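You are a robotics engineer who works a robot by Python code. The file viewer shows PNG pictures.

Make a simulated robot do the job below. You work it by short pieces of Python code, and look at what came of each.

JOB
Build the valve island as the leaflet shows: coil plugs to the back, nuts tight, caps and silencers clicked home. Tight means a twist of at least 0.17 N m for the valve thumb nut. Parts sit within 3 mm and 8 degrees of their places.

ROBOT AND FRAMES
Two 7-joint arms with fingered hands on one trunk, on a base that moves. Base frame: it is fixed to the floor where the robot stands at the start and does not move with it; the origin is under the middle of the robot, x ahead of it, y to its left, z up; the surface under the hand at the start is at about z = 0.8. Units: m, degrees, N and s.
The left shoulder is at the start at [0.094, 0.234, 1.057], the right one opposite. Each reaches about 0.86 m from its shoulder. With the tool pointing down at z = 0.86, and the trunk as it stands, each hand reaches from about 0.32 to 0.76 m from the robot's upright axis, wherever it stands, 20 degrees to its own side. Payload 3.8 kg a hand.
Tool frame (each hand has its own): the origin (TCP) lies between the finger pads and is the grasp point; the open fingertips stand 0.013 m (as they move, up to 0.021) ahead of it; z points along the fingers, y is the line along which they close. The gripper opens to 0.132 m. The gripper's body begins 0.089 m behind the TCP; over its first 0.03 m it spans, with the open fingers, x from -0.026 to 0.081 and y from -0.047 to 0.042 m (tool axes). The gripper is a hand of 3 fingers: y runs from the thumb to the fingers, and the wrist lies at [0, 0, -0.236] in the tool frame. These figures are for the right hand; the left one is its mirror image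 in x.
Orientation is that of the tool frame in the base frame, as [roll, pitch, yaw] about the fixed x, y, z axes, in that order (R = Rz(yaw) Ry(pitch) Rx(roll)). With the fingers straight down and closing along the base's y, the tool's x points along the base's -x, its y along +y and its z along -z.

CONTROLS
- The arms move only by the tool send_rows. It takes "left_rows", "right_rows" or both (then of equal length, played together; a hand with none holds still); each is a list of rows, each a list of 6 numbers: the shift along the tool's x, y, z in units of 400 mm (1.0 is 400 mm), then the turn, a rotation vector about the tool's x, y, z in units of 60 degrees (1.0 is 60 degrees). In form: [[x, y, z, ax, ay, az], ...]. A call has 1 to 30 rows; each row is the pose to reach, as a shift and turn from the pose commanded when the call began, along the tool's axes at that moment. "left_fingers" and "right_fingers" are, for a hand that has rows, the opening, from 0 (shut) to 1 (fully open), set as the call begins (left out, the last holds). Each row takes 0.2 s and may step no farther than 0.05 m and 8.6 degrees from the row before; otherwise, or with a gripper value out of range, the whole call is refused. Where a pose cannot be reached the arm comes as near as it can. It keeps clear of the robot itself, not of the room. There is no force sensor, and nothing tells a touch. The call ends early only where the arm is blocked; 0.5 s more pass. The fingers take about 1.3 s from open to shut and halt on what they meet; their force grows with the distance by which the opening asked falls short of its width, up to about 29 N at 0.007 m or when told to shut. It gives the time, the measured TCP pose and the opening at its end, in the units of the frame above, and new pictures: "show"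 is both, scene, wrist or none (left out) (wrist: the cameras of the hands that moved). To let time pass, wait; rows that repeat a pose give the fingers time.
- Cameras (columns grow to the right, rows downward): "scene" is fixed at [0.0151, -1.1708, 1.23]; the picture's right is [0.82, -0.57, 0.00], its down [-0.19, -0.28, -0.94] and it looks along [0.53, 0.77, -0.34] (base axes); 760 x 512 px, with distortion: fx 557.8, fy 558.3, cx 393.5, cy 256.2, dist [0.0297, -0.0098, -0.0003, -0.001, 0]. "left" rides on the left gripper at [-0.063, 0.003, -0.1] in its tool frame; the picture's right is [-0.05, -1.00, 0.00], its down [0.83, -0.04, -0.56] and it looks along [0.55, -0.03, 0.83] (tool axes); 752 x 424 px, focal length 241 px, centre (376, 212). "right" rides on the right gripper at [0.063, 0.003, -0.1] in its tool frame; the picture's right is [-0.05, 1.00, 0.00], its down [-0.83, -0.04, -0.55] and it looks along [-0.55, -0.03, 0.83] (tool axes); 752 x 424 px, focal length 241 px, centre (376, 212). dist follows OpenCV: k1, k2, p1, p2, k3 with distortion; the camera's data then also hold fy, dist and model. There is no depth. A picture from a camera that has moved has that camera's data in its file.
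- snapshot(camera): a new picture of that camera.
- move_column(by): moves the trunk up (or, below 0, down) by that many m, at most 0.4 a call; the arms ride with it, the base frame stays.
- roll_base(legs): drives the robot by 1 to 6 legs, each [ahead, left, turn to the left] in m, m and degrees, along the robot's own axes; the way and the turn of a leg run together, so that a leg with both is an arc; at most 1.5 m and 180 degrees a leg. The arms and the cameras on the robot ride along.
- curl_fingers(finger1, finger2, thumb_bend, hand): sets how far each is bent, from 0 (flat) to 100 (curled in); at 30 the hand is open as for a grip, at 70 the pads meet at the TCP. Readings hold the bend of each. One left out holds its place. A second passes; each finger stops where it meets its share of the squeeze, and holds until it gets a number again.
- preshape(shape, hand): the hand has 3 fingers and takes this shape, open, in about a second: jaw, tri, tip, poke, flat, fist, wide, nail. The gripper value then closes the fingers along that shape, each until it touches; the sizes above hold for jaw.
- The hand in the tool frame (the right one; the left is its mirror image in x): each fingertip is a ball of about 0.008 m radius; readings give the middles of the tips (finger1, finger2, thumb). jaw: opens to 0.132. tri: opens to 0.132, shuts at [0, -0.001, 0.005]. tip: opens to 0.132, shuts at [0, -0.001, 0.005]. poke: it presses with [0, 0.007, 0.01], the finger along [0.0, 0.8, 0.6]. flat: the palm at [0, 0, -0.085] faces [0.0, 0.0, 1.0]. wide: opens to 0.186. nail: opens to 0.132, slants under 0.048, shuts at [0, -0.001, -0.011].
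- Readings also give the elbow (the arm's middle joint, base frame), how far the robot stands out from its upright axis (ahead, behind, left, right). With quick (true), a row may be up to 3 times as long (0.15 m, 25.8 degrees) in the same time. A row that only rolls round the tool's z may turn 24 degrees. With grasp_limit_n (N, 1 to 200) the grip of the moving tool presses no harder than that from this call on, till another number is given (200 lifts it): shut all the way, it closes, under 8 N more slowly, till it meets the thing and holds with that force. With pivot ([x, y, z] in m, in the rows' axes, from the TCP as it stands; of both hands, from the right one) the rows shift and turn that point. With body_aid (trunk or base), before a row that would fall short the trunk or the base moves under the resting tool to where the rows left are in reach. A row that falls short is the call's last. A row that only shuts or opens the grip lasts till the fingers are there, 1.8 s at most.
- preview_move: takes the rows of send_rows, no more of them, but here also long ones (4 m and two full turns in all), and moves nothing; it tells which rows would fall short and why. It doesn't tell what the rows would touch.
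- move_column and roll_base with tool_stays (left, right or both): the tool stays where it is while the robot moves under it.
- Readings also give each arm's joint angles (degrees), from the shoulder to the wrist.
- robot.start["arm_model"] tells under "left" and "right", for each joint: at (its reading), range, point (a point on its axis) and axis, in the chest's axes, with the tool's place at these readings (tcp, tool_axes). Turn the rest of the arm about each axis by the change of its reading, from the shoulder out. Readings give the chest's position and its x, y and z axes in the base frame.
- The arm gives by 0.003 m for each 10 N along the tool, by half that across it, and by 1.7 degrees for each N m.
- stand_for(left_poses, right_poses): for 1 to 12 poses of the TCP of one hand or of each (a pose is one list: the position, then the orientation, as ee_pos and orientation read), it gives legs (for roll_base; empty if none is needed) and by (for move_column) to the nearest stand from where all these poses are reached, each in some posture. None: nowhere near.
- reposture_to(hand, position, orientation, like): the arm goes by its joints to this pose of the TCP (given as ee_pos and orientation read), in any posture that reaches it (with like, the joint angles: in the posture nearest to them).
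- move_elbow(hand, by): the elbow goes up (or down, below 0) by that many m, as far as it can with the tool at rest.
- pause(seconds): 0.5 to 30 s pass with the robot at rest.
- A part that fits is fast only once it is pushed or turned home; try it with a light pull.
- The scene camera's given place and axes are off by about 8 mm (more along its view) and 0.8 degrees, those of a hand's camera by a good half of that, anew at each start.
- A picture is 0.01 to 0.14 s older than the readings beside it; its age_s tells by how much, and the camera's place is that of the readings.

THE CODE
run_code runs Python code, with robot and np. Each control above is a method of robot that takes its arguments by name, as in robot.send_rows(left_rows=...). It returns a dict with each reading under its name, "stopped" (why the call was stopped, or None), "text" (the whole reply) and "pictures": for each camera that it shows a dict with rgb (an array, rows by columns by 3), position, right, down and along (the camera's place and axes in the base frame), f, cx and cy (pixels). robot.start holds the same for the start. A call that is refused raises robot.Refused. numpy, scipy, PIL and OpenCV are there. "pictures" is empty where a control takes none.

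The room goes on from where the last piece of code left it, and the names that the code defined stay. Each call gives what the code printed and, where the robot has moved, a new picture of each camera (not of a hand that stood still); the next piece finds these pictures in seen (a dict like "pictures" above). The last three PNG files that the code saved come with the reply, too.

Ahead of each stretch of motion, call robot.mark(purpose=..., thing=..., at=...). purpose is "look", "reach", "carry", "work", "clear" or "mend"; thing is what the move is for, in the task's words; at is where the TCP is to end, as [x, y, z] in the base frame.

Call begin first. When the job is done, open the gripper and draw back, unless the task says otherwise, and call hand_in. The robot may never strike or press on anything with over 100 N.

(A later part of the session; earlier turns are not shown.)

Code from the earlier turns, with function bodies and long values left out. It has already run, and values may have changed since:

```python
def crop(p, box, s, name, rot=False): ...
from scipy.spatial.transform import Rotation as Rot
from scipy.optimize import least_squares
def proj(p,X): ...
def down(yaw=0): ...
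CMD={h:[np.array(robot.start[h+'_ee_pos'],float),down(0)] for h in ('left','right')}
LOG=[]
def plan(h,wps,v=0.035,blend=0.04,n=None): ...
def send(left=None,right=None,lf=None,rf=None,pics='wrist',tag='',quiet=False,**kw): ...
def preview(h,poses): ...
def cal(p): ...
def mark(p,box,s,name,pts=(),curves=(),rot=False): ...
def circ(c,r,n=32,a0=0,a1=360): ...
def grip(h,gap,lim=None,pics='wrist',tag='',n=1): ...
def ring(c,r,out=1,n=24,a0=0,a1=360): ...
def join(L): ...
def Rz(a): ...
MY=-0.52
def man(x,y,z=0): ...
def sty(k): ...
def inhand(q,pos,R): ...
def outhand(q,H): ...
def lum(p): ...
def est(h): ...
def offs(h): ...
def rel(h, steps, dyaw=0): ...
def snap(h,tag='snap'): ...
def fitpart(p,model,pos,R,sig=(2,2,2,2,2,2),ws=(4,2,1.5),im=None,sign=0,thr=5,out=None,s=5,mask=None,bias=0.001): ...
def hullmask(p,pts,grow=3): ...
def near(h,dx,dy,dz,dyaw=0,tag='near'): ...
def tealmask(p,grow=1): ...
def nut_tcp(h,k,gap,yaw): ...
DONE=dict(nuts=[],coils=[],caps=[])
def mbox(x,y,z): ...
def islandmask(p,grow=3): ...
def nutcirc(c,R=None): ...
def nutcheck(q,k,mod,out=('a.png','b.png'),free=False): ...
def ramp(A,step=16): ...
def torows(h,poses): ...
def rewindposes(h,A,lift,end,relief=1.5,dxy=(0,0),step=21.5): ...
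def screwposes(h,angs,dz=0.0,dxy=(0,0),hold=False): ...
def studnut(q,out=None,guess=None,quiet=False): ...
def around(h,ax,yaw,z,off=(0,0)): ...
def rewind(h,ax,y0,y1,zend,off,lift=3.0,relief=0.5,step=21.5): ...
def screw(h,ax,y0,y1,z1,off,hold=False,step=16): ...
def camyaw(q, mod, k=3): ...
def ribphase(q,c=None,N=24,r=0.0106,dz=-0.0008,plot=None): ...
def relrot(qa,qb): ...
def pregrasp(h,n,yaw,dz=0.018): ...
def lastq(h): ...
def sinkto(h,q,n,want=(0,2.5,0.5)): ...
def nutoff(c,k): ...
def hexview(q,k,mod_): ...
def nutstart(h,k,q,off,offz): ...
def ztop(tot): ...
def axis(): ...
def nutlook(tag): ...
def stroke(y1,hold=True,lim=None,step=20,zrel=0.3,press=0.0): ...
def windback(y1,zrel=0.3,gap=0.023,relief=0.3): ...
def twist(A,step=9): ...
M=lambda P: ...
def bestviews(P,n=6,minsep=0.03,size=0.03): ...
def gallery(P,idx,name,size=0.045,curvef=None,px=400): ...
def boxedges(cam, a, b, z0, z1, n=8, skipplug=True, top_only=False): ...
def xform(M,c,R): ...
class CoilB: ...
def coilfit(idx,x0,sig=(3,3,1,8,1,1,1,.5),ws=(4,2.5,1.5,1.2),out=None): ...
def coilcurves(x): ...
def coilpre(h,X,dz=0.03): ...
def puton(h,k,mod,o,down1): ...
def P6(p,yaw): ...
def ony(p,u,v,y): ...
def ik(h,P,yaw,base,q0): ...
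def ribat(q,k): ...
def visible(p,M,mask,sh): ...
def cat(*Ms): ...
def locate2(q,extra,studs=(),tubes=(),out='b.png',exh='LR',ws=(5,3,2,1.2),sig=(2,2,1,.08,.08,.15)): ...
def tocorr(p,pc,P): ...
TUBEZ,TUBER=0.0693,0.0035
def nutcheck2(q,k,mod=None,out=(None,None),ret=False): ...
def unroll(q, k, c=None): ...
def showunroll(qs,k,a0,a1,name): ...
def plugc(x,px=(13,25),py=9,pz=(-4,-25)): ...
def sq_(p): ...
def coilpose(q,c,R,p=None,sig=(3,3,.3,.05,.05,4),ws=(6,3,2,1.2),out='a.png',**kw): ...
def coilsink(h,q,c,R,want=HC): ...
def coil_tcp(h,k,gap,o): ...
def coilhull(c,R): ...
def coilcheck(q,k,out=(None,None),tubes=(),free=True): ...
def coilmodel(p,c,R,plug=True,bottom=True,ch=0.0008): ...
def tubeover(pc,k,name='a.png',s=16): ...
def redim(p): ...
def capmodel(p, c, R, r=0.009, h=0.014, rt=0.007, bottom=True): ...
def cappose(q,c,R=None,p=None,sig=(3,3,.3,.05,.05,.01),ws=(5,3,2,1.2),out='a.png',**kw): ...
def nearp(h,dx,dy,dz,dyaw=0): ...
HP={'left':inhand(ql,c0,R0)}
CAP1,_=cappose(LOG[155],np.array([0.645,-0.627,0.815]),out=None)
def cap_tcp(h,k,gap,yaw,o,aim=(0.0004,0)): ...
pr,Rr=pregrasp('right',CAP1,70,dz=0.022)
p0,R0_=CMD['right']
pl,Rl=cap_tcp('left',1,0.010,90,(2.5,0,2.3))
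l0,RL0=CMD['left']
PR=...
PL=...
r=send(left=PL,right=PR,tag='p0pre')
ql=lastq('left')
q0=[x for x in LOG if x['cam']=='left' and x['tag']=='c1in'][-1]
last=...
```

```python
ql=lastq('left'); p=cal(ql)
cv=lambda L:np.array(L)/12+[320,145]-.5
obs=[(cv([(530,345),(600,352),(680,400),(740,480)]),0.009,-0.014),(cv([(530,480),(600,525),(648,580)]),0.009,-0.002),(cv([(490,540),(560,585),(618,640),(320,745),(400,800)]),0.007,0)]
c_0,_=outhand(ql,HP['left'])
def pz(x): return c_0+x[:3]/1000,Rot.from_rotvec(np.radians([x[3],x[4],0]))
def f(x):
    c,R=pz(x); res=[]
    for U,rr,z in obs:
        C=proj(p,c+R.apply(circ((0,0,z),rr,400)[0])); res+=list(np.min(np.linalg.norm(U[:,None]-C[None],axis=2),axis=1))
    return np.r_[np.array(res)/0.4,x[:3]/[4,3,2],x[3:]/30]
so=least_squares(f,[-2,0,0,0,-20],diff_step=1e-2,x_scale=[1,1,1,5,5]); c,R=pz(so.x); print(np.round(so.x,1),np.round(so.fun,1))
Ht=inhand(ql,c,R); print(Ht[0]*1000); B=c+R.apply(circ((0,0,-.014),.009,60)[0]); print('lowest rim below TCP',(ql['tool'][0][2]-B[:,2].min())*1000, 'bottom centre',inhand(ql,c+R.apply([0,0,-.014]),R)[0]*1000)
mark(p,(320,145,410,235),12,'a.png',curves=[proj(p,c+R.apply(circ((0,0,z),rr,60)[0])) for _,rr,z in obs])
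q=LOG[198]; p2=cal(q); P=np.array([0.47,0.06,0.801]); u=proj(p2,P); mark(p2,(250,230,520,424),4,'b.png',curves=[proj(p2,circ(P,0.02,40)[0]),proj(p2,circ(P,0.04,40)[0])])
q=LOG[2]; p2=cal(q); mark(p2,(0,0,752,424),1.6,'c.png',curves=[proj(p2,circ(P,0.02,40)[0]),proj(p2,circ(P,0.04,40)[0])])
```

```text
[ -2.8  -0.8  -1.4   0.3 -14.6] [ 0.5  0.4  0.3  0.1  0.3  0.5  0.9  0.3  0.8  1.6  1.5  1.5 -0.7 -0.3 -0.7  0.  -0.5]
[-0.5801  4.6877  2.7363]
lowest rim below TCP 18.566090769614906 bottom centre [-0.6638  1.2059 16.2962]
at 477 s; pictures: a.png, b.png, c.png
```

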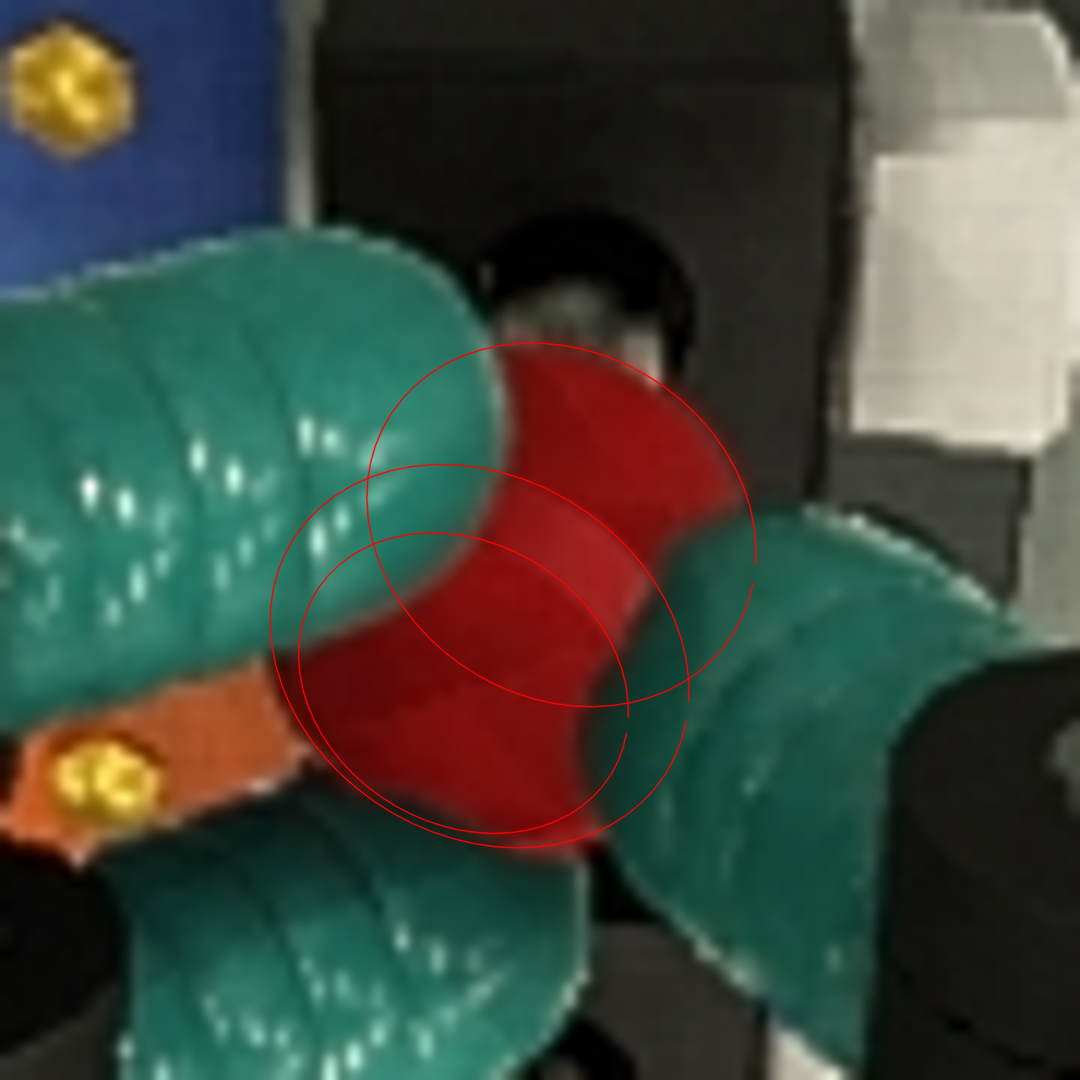

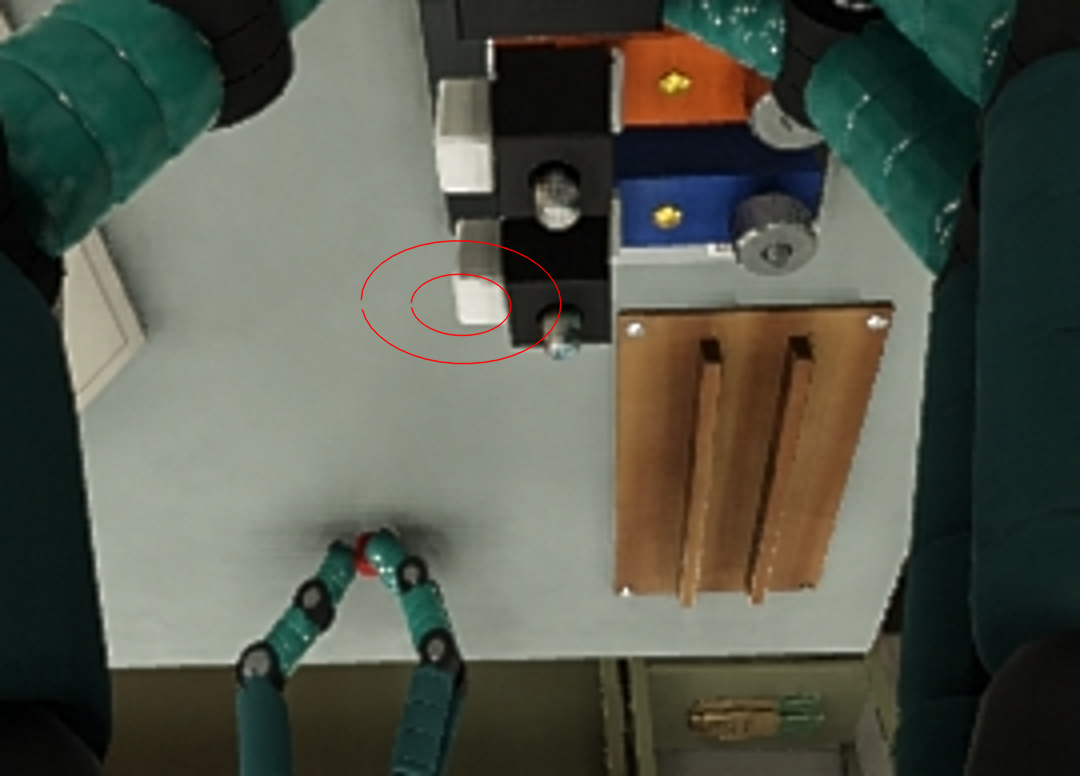

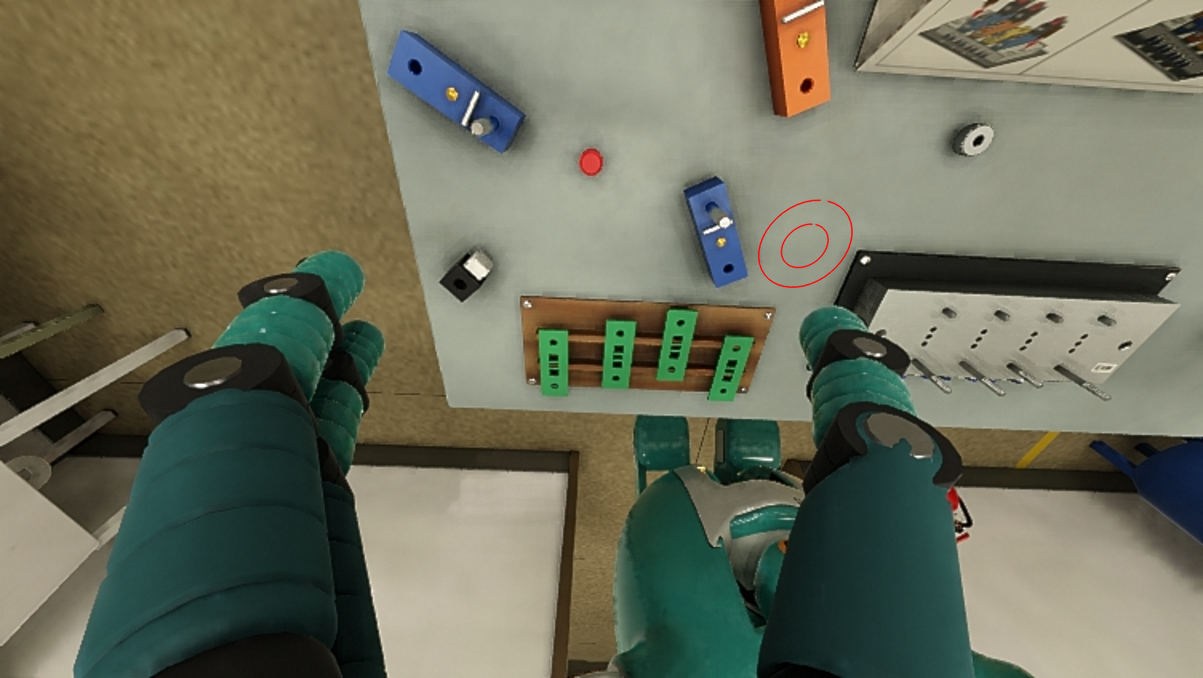

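```python
robot.mark(purpose='mend',thing='red cap, tilted in the fingers: set it upright on the table and grip anew',at=[0.47,0.06,0.82])
l0,RL0=CMD['left']; tgt=np.array([0.47,0.06,0.801+0.0186+0.003])-np.array([1.5,0.5,2.2])/1000
PL=plan('left',[(l0+[0.012,0.06,0.004],RL0),(np.array([tgt[0],tgt[1],0.885]),RL0),(tgt,RL0)],v=0.028,blend=0.04)
r=send(left=PL,tag='p0set'); print(offs('left'),est('left')[0],r['left_fingertips']); crop(lastq('left'),(320,145,410,235),10,'a.png')
```

```text
left pos [0.4706 0.0598 0.8247] ori [-179.8, -0.2, -89.7] err mm [2.1 0.3 4.3] deg [-0.2 -0.2  0.3] gap 0.0054 J [99.9, 94.7, -71.4, 124.0, -83.8, 80.5, 53.8]
t 479.9 stopped None chest [0.0868, -0.245, 1.0498]
(array([1.6723, 0.1947, 4.3682]), array([-0.1576, -0.1868,  0.3575])) [0.4702 0.0597 0.8248] [[-0.0127, 0.011, 0.004], [0.0119, 0.0068, 0.0038], [0.0002, -0.0096, 0.0033]]
at 480 s; pictures: scene, left, a.png
```

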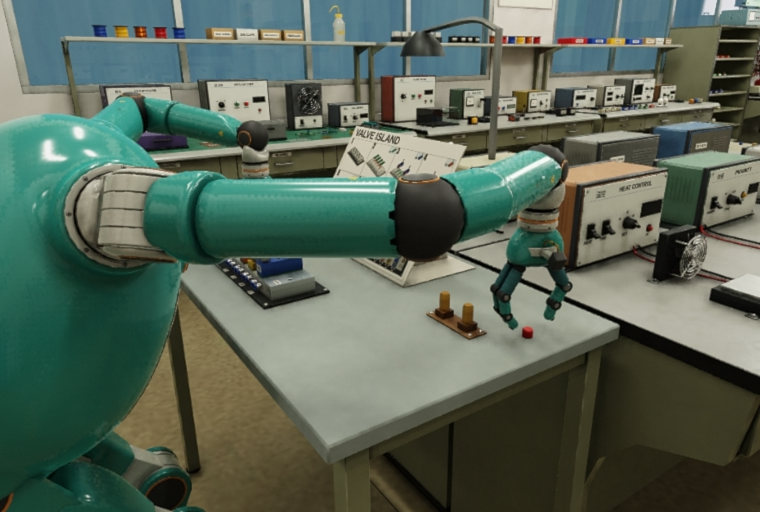

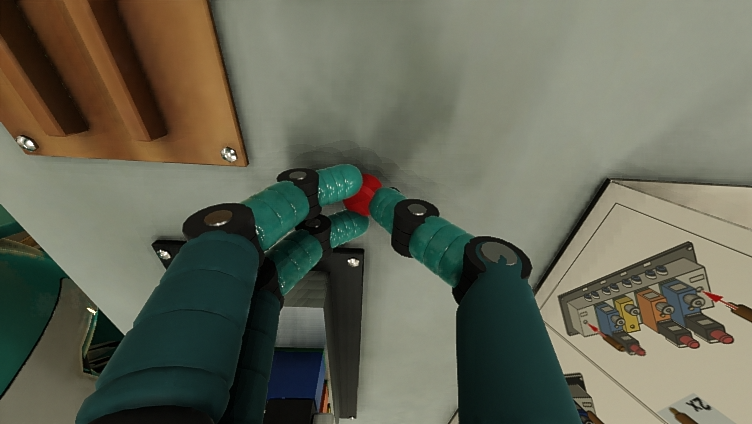

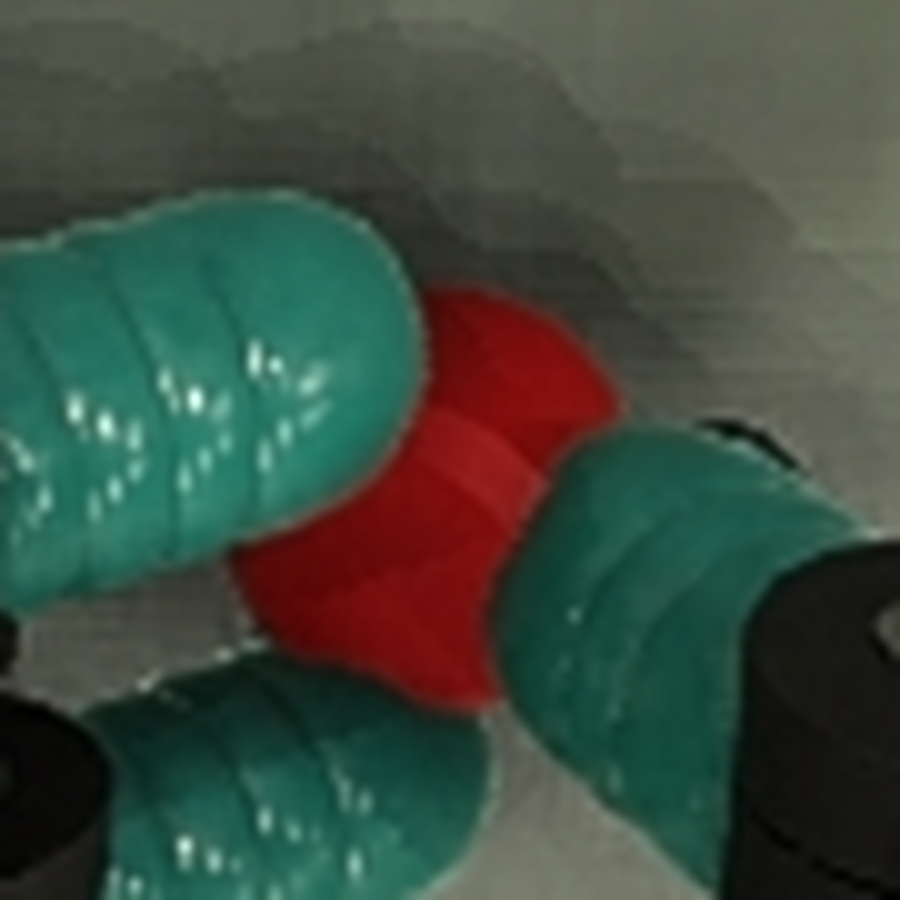

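```python
r=send(left=rel('left',[(0,0,-2.5),(0,0,-4.5),(0,0,-5.5)]),tag='p0touch'); print(est('left')[0])
z=est('left')[0][2]
if z<0.8208:
    r=grip('left',0.034,tag='p0open'); ql=lastq('left'); crop(ql,(320,145,410,235),10,'a.png')
    c0,R0=cappose(ql,np.array([*outhand(ql,(np.array([-0.0006,0.001,0]),Rz(0)))[0][:2],0.815]),ws=(8,5,3,2,1.2),out='b.png'); print(inhand(ql,c0,R0)[0]*1000, r['left_fingertips'])
```

```text
left pos [0.471  0.0591 0.8181] ori [-179.9, -0.3, -89.6] err mm [ 2.5 -0.4  3.2] deg [-0.3 -0.1  0.4] gap 0.0053 J [99.2, 94.4, -71.7, 124.0, -84.5, 79.7, 53.9]
t 480.9 stopped None chest [0.0869, -0.2451, 1.0498]
[0.4705 0.059  0.8184]
left pos [0.4709 0.0591 0.8182] ori [-179.9, -0.2, -89.7] err mm [ 2.4 -0.4  3.3] deg [-0.2 -0.1  0.3] gap 0.0343 J [99.2, 94.4, -71.7, 124.0, -84.5, 79.7, 53.9]
t 482.2 stopped None chest [0.0868, -0.2451, 1.0498]
cap [467.4  61.3 815. ] [ 0. -0.  0.] 60 0.1 -0.22 [0.05 0.19 0.3  0.05 0.05 0.01]
[-2.1033  2.4965  3.0084] [[-0.0123, 0.0249, 0.0045], [0.0123, 0.024, 0.0053], [0.0004, -0.0257, 0.0038]]
at 482 s; pictures: scene, left, a.png, b.png
```

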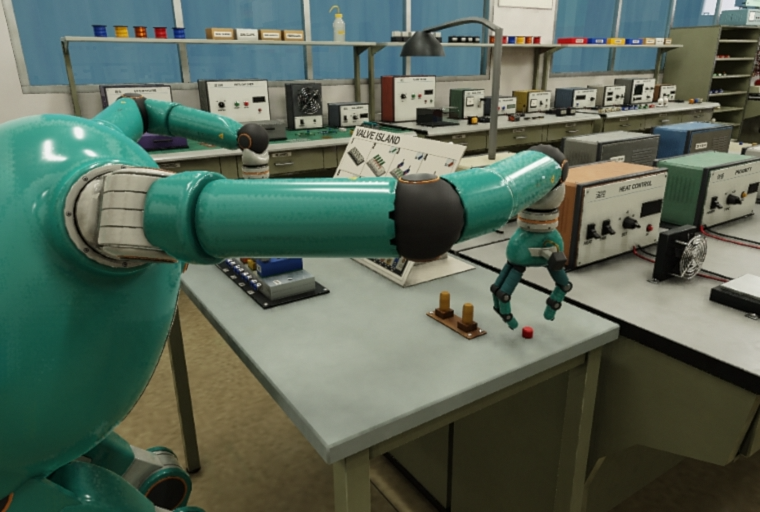

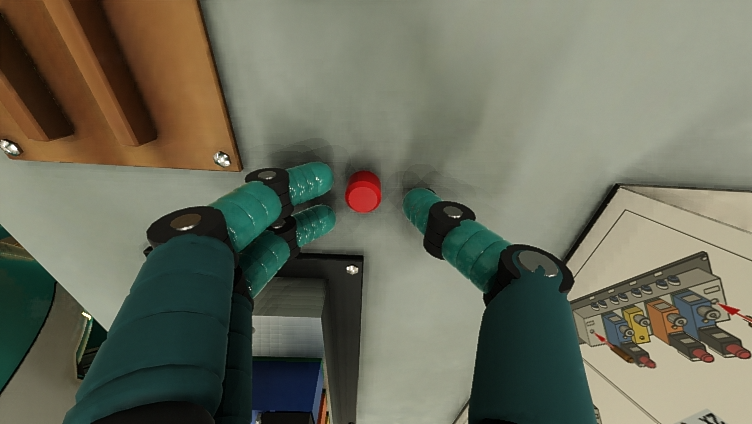

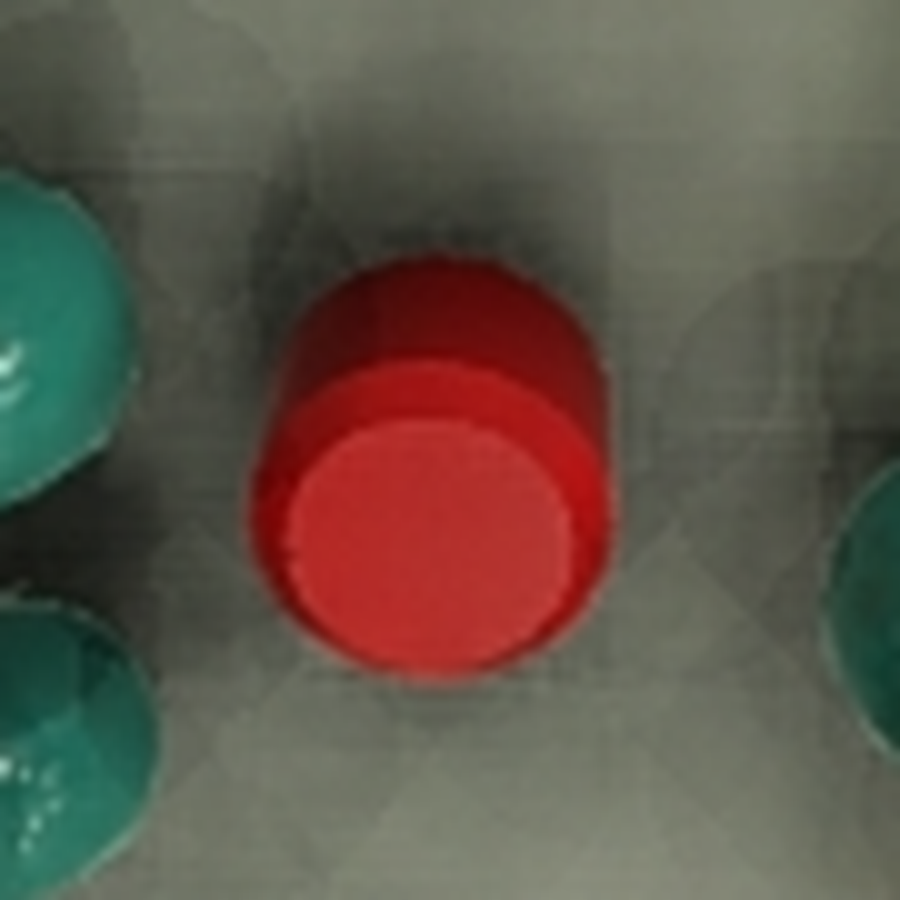

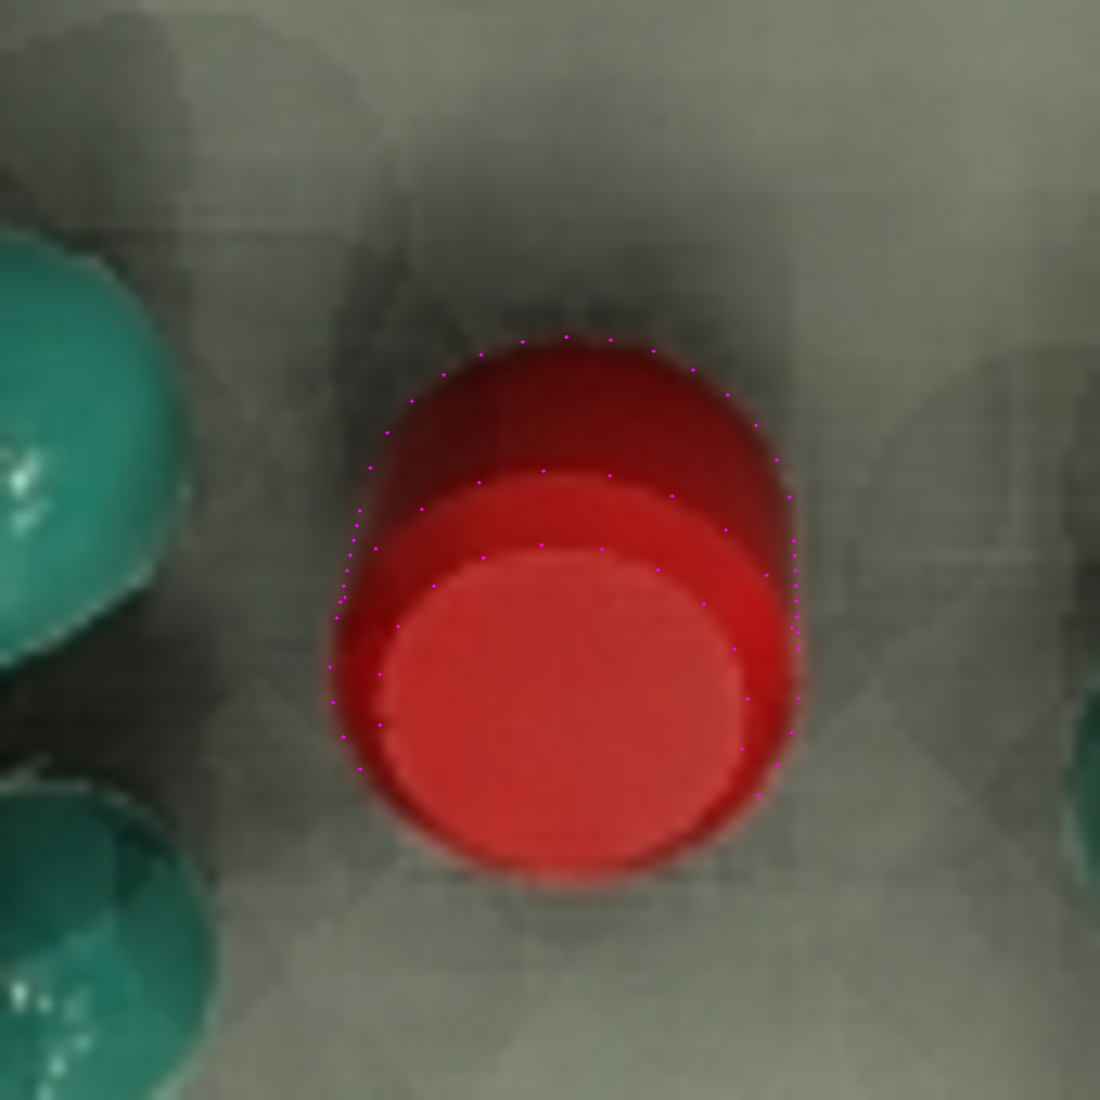

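```python
r=send(left=rel('left',[(0,1.0,-1.3),(0,1.7,-2.3),(0,1.8,-2.6)]),tag='p0at'); ql=lastq('left')
c0,R0=cappose(ql,c0,out=None); print(inhand(ql,c0,R0)[0]*1000, r['left_fingertips'],offs('left'))
```

```text
left pos [0.4716 0.0614 0.8148] ori [-179.9, -0.2, -89.7] err mm [3.1 0.1 2.5] deg [-0.2 -0.1  0.3] gap 0.0344 J [98.8, 94.5, -71.8, 123.9, -84.8, 79.4, 53.6]
t 482.9 stopped None chest [0.0868, -0.245, 1.0498]
cap [468.   61.3 815. ] [-0. -0. -0.] 60 0.09 -0.09 [0.05 0.19 0.29 0.05 0.05 0.01]
[-0.0613  2.6235  0.9452] [[-0.0123, 0.0249, 0.0045], [0.0121, 0.0251, 0.0048], [0.0004, -0.0257, 0.0038]] (array([ 2.2611, -0.2079,  3.162 ]), array([-0.1893, -0.1309,  0.3079]))
at 483 s; pictures: scene
```

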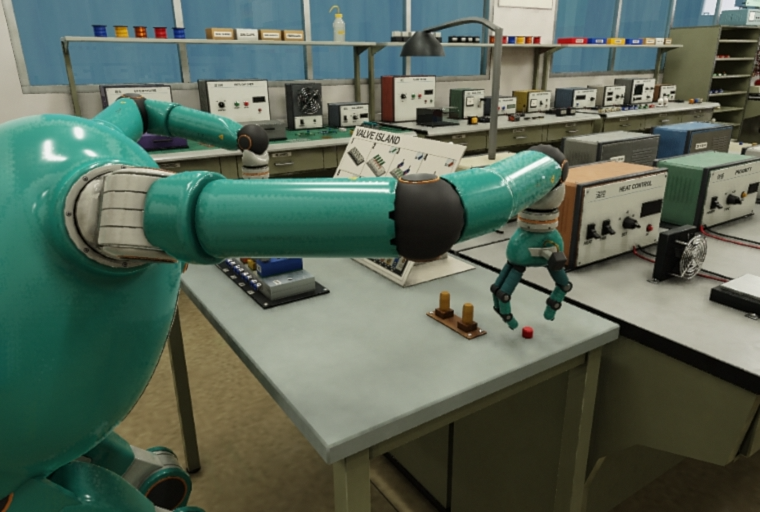

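```python
r=send(left=rel('left',[(0,0,-0.5)]*1),lf=0.0,grasp_limit_n=6,tag='p0grip'); 
ql=snap('left','p0grip'); rd=ql['rd']; print(rd['left_finger_gap'],rd['left_fingertips'],rd['time_s'])
c0,R0=cappose(ql,c0,sig=(2,2,.3,1,1,.01),out='a.png'); print(inhand(ql,c0,R0)[0]*1000)
```

```text
left pos [0.4717 0.0614 0.8144] ori [-179.8, -0.2, -89.7] err mm [3.2 0.1 2.6] deg [-0.2 -0.2  0.3] gap 0.01 J [98.7, 94.5, -71.9, 123.9, -84.9, 79.3, 53.6]
t 484.4 stopped None chest [0.0869, -0.245, 1.0498]
0.01 [[-0.0121, 0.0116, 0.0044], [0.0116, 0.0114, 0.0045], [0.0008, -0.0143, 0.0044]] 484.4
cap [469.4  61.5 814.9] [-0.1 -0.2  0. ] 39 0.14 -0.01 [0.08 0.2  0.29 0.61 0.65 0.01]
[-0.1358  1.1719  0.3169]
at 484 s; pictures: scene, left, a.png
```

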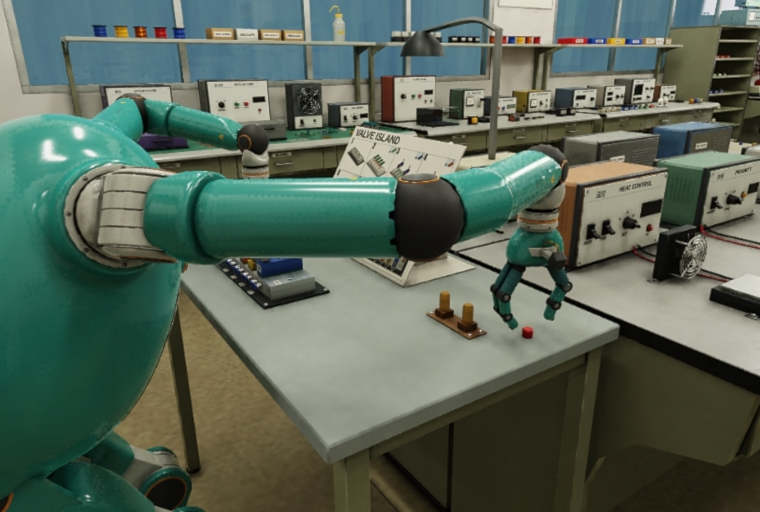

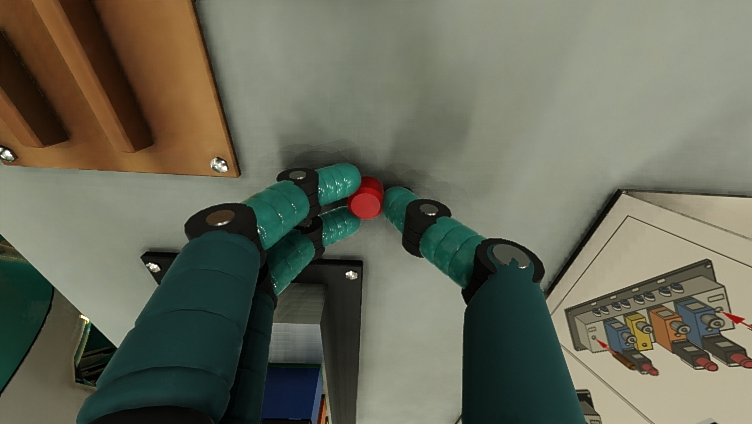

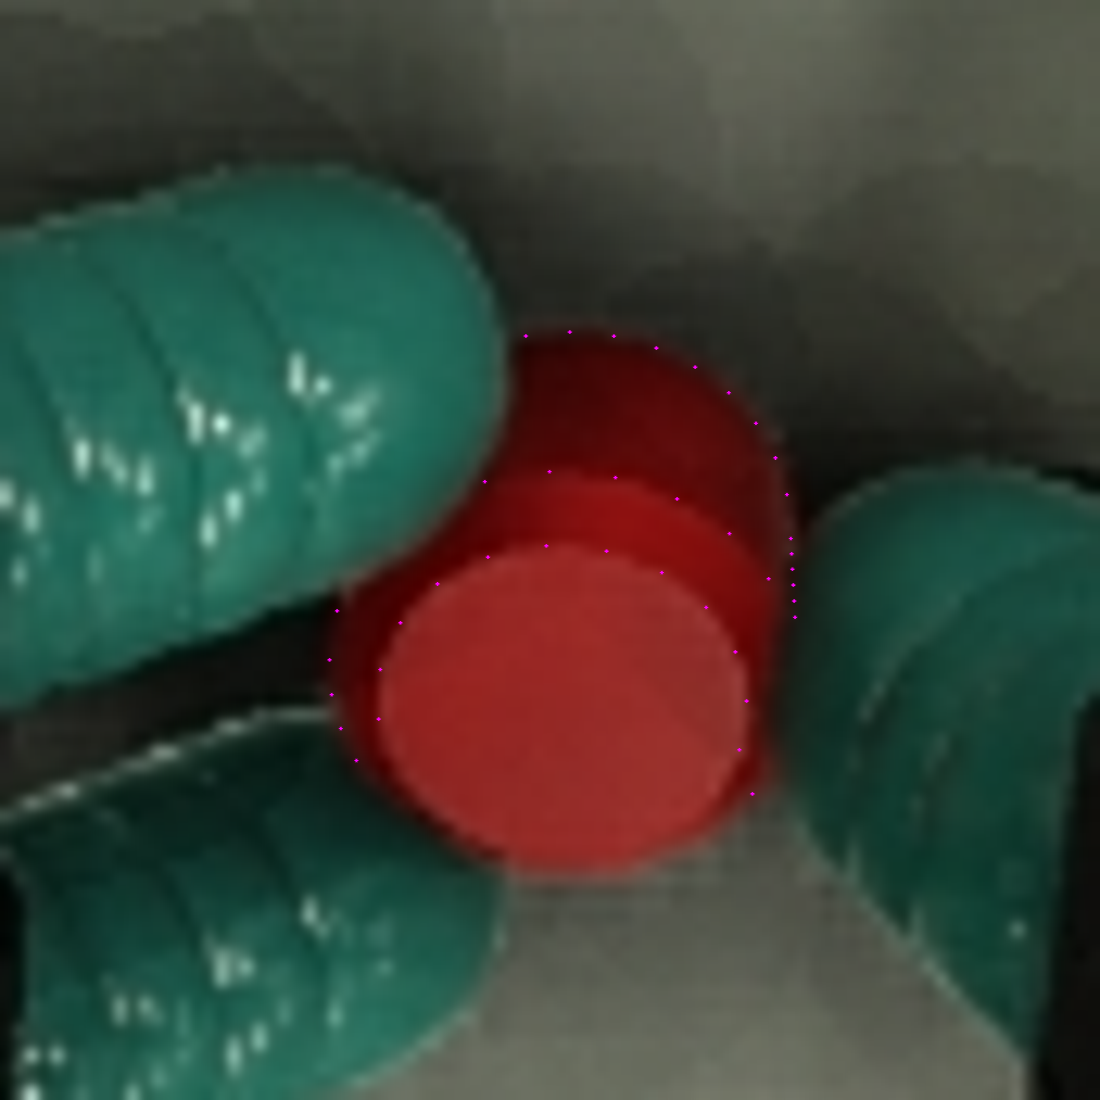

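```python
HP['left']=inhand(ql,c0,R0)
def capcheck(q,k,out=(None,None),tubes=(),sig=(1,1,.7,2,2,.01),**kw):
    h=q['cam']; p=cal(q); c,R=outhand(q,HP[h])
    hull=np.vstack([c+R.apply(circ((0,0,z),.0095,16)[0]) for z in (0,-.014)])
    p,pc,mp=locate2(q,hullmask(p,hull),tubes=tubes,out=out[1])
    D=Rot.from_matrix(np.array([pc['right'],pc['down'],pc['along']]).T@np.array([p['right'],p['down'],p['along']]))
    c=tocorr(p,pc,c); R=D*R
    def f(c,R):
        ax=Rz(MY).inv().apply(R.apply([0,0,1])); return np.r_[Rz(MY).inv().apply(c+R.apply([0,0,-.014])-man(.028,sty(k),TUBEZ))*1000,np.degrees(ax[:2])]
    g=f(c,R); c,R=cappose(q,c,R,p=pc,sig=sig,ws=(3,2,1.2),out=out[0],**kw); o=f(c,R); print('grip',np.round(g,2),'\nfit ',np.round(o,2)); return o,g,pc
pl,Rl=cap_tcp('left',1,0.010,90,(2.0,0.8,3.0)); l0,RL0=CMD['left']
robot.mark(purpose='carry',thing='red cap on the tube of station 1',at=[float(pl[0]),float(pl[1]),0.908])
PL=plan('left',[(l0+[0,0,0.085],RL0),(np.array([pl[0]+0.01,pl[1]+0.04,0.937]),Rl),(np.array([pl[0],pl[1]+0.006,0.935]),Rl),(pl,Rl)],v=0.028,blend=0.04)
r=send(left=PL,tag='p0pre'); print(offs('left'),r['left_fingertips'])
o,g,pc=capcheck(lastq('left'),1,out=('a.png','b.png'),tubes=(2,4))
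```

```text
left pos [ 0.4288 -0.0675  0.9275] ori [-179.8, -0.2, -89.5] err mm [0.5 0.  2.6] deg [-0.2 -0.2  0.5] gap 0.0097 J [119.7, 79.0, -66.4, 129.6, -70.1, 93.5, 79.8]
t 487.2 stopped None chest [0.0884, -0.2446, 1.049]
(array([0.8759, 0.6594, 3.2179]), array([-0.1624, -0.1974,  0.436 ])) [[-0.0121, 0.0116, 0.0044], [0.0116, 0.0114, 0.0045], [0.0008, -0.0143, 0.0044]]
man 126 0.19 [ 0.7  0.8 -0.7] [ 0.44 -0.04  0.02  0.07] [0.14 0.07 0.18]
cap [427.  -66.7 927.7] [ 3.3 -0.7  0.1] 36 0.15 -0.0 [0.08 0.37 0.6  0.93 0.74 0.01]
grip [-1.62 -0.35 10.16 -0.1   0.55] 
fit  [-1.51  0.68 10.15 -0.64 -3.26]
at 487 s; pictures: scene, left, b.png, a.png
```

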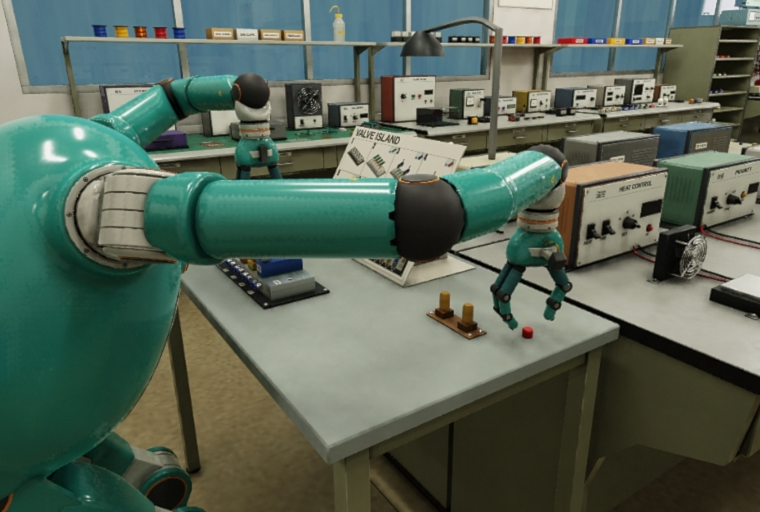

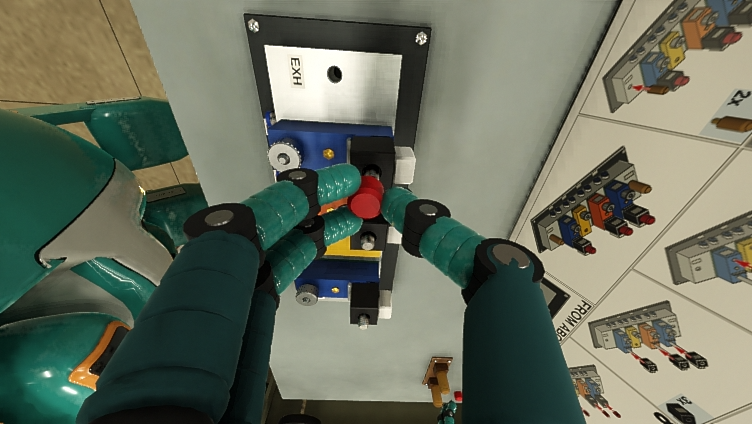

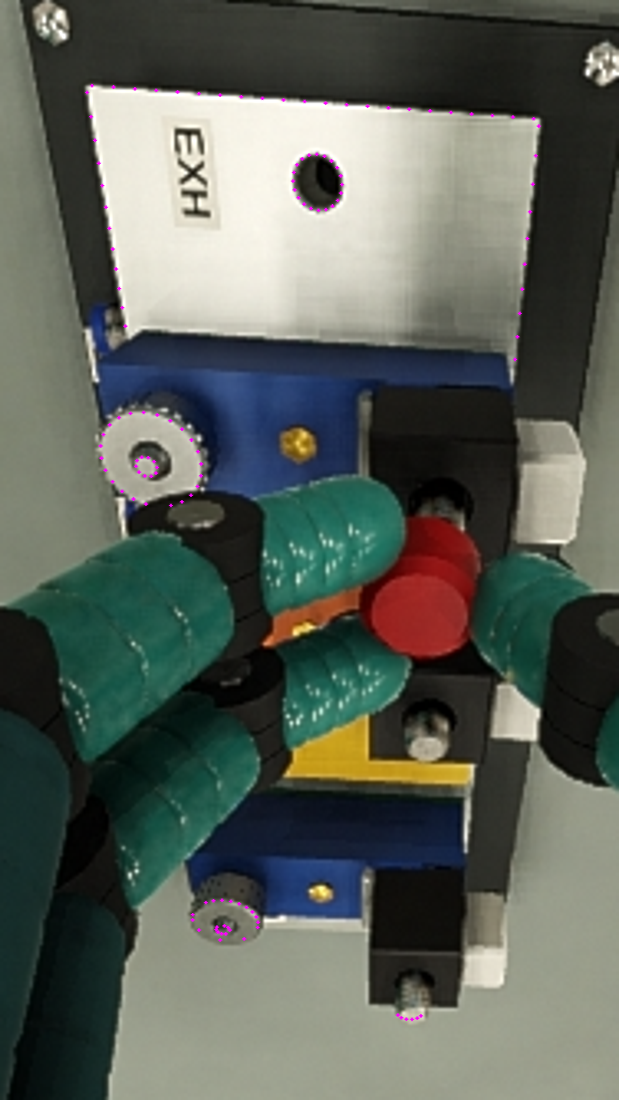

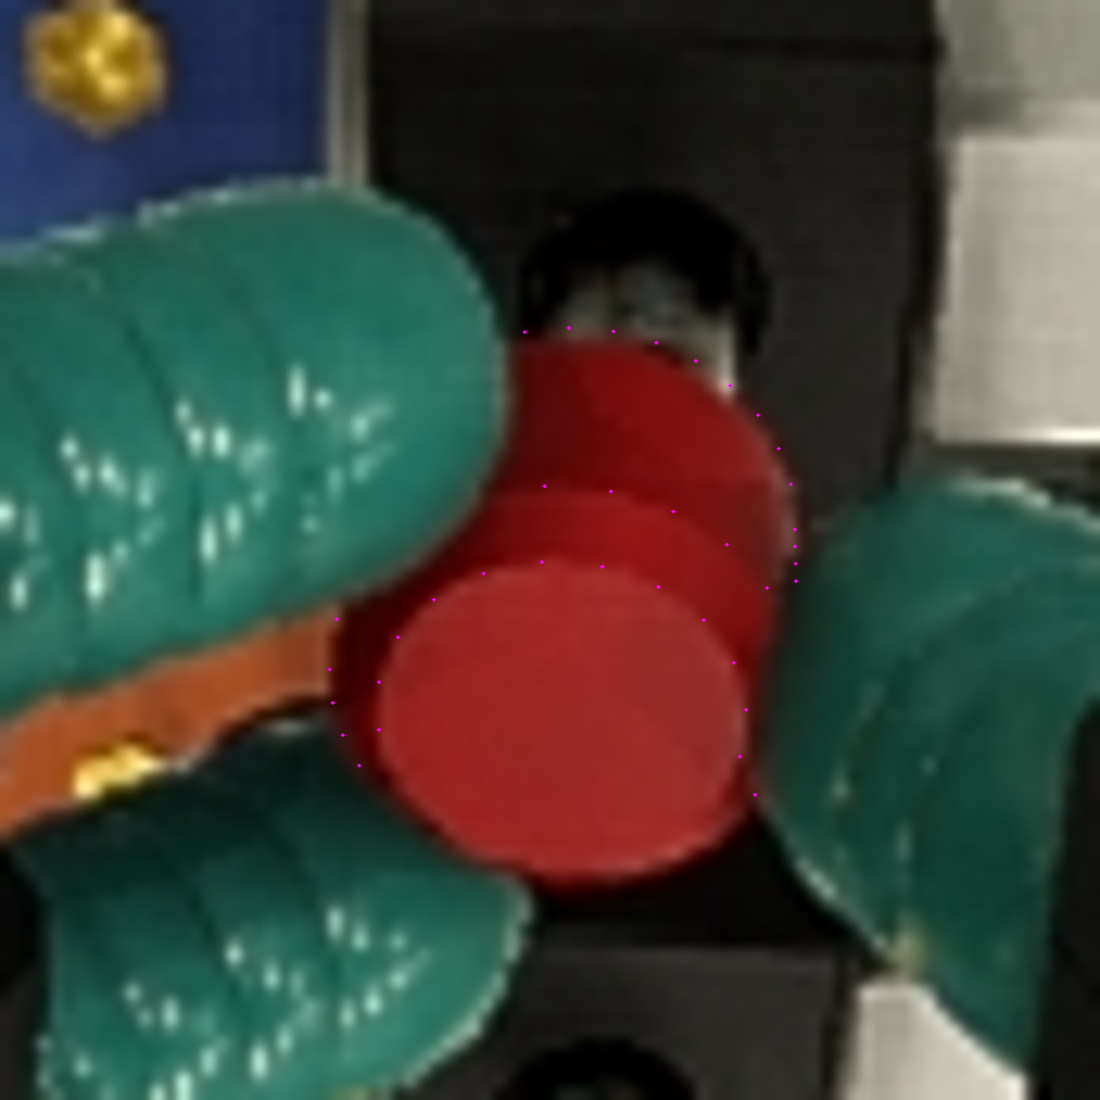

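```python
def tubetop(q,k,extra=None,out=None,coils=None):
    p=cal(q); sv=list(DONE['coils']); DONE['coils']=coils if coils is not None else sv
    try: p,pc,mp=locate2(q,extra if extra is not None else np.zeros(p['rgb'].shape[:2],bool),out=None)
    finally: DONE['coils']=sv
    c=man(.028,sty(k),TUBEZ); cam=pc['position']-c; a=np.degrees(np.arctan2(cam[1],cam[0]))
    c2,R,info=fitpart(pc,join(ring((0,0,0),.0035,1,24)),c,Rz(0),sig=(1.5,1.5,.02,.01,.01,.01),ws=(2,1.5,1),im=lum(pc),thr=3,out=out,s=14,bias=0.3)
    print(q['cam'],q['tag'],'tube',k,np.round(Rz(MY).inv().apply(c2-c)*1000,2),info['n'],info['med'],info['dx'][6])
tubetop(LOG[186],1,out='a.png',coils=[1]); tubetop(LOG[194],2,out='b.png',coils=[1,2]); tubetop(LOG[201],4,out='c.png')
tubetop(LOG[194],1,coils=[1,2]); tubetop(lastq('left'),2); tubetop(LOG[186],2,coils=[1])
```

```text
man 133 0.24 [ 1.   0.5 -0.1] [-0.02  0.03  0.14  0.09] [0.09 0.06 0.12]
left c0down tube 1 [ 0.39  0.51 -0.  ] 24 0.16 -0.03
man 70 0.15 [ 0.3 -0.5  0.7] [-0.16 -0.04  0.05  0.05] [0.1 0.1 0.2]
right c1down tube 2 [ 0.44 -0.77 -0.  ] 24 0.15 -0.05
man 124 0.17 [ 0.  -0.8  1. ] [-0.01  0.02  0.    0.01] [0.09 0.06 0.11]
right c2down tube 4 [ 0.31 -0.56 -0.  ] 24 0.21 -0.03
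man 70 0.15 [ 0.3 -0.5  0.7] [-0.16 -0.04  0.05  0.05] [0.1 0.1 0.2]
right c1down tube 1 [ 0.53 -0.51 -0.  ] 22 0.16 -0.05
man 131 0.15 [0.9 0.8 0.4] [0.06 0.   0.07 0.05] [0.11 0.06 0.16]
left p0pre tube 2 [ 0.63  0.39 -0.  ] 24 0.24 -0.08
man 133 0.24 [ 1.   0.5 -0.1] [-0.02  0.03  0.14  0.09] [0.09 0.06 0.12]
left c0down tube 2 [ 0.26 -0.09  0.  ] 23 0.1 -0.03
at 487 s; pictures: a.png, b.png, c.png
```

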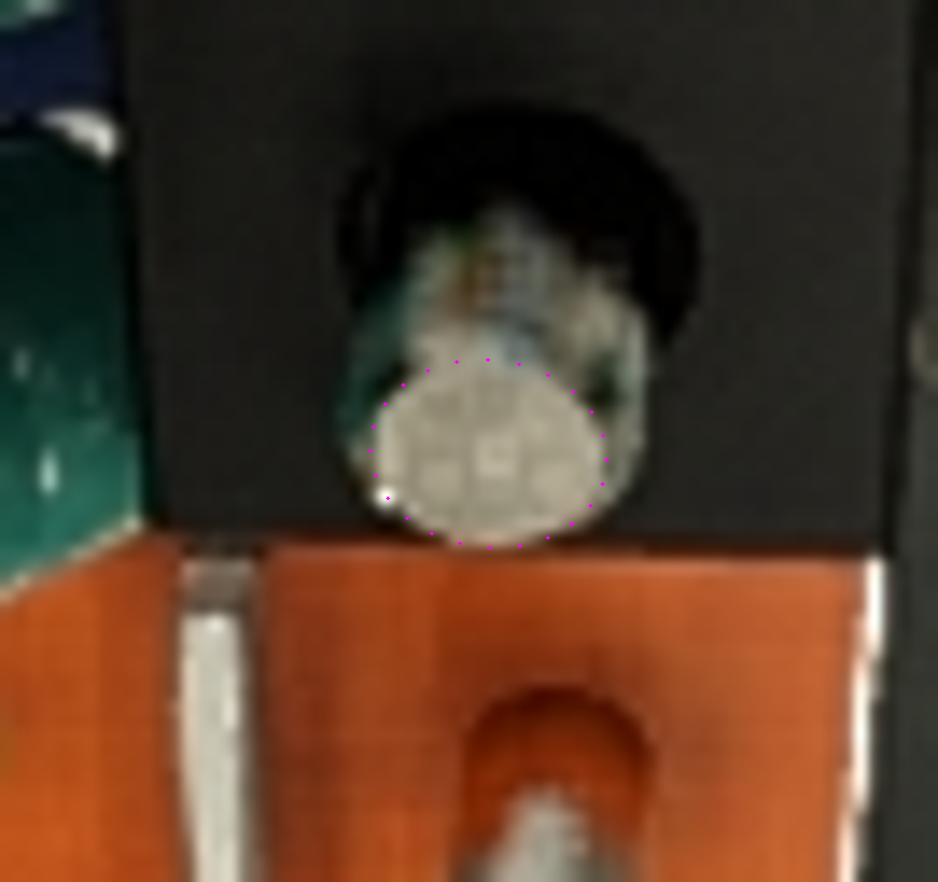

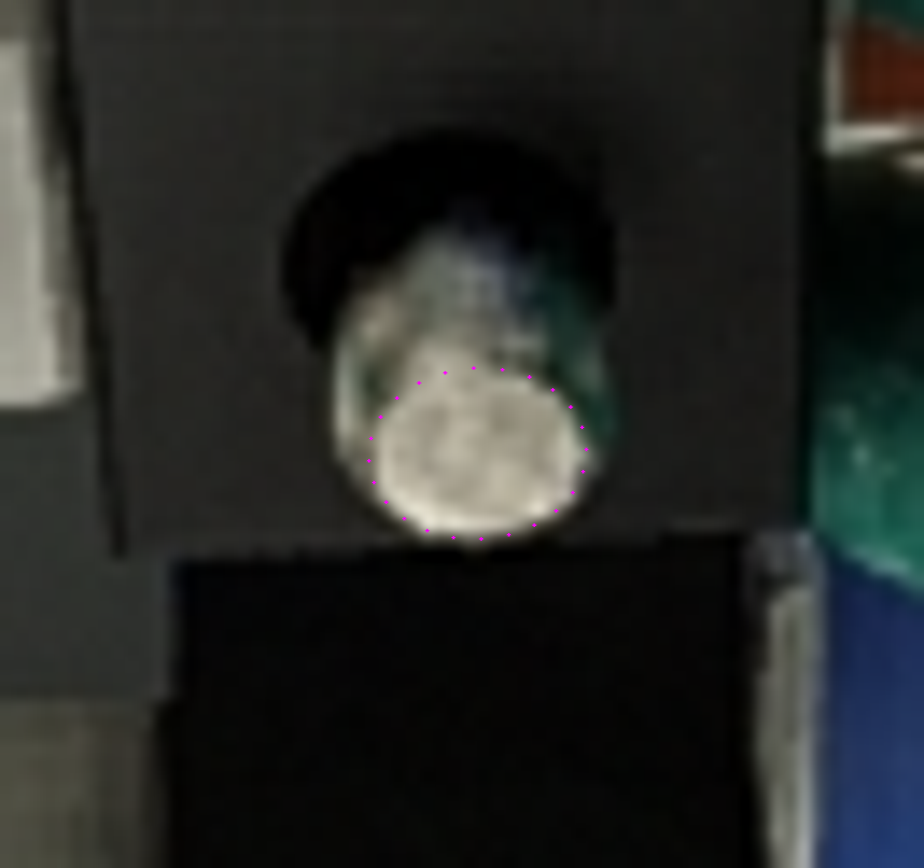

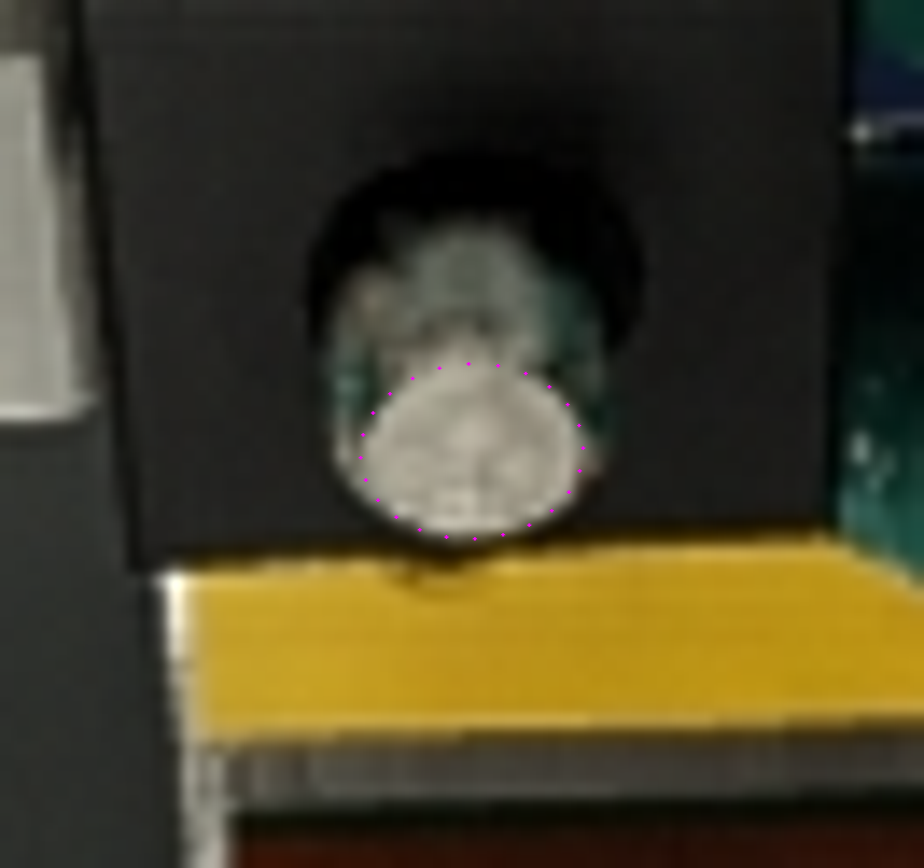

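```python
TUBEZ=0.0686
r=near('left',1.45,0,9.0,tag='p0near')
o,g,pc=capcheck(lastq('left'),1,out=('a.png',None),tubes=(2,4))
```

```text
left pos [ 0.4311 -0.0683  0.919 ] ori [-179.9, -0.1, -89.5] err mm [ 1.4 -0.7  3.1] deg [-0.1 -0.1  0.5] gap 0.0097 J [118.5, 78.6, -66.9, 129.7, -71.5, 92.7, 79.8]
t 488.1 stopped None chest [0.0884, -0.2445, 1.049]
(array([ 1.6116, -0.0894,  3.2292]), array([-0.125 , -0.0886,  0.4448]))
man 131 0.2 [0.6 0.5 0.6] [ 0.05 -0.    0.09  0.06] [0.11 0.06 0.16]
cap [429.3 -68.  918. ] [ 1.8 -0.9 -0. ] 36 0.11 0.03 [0.08 0.37 0.6  0.81 0.77 0.01]
grip [ 0.69 -1.44  1.09 -0.08  0.17] 
fit  [ 0.83 -0.95  1.14 -0.89 -1.84]
at 488 s; pictures: scene, left, a.png
```

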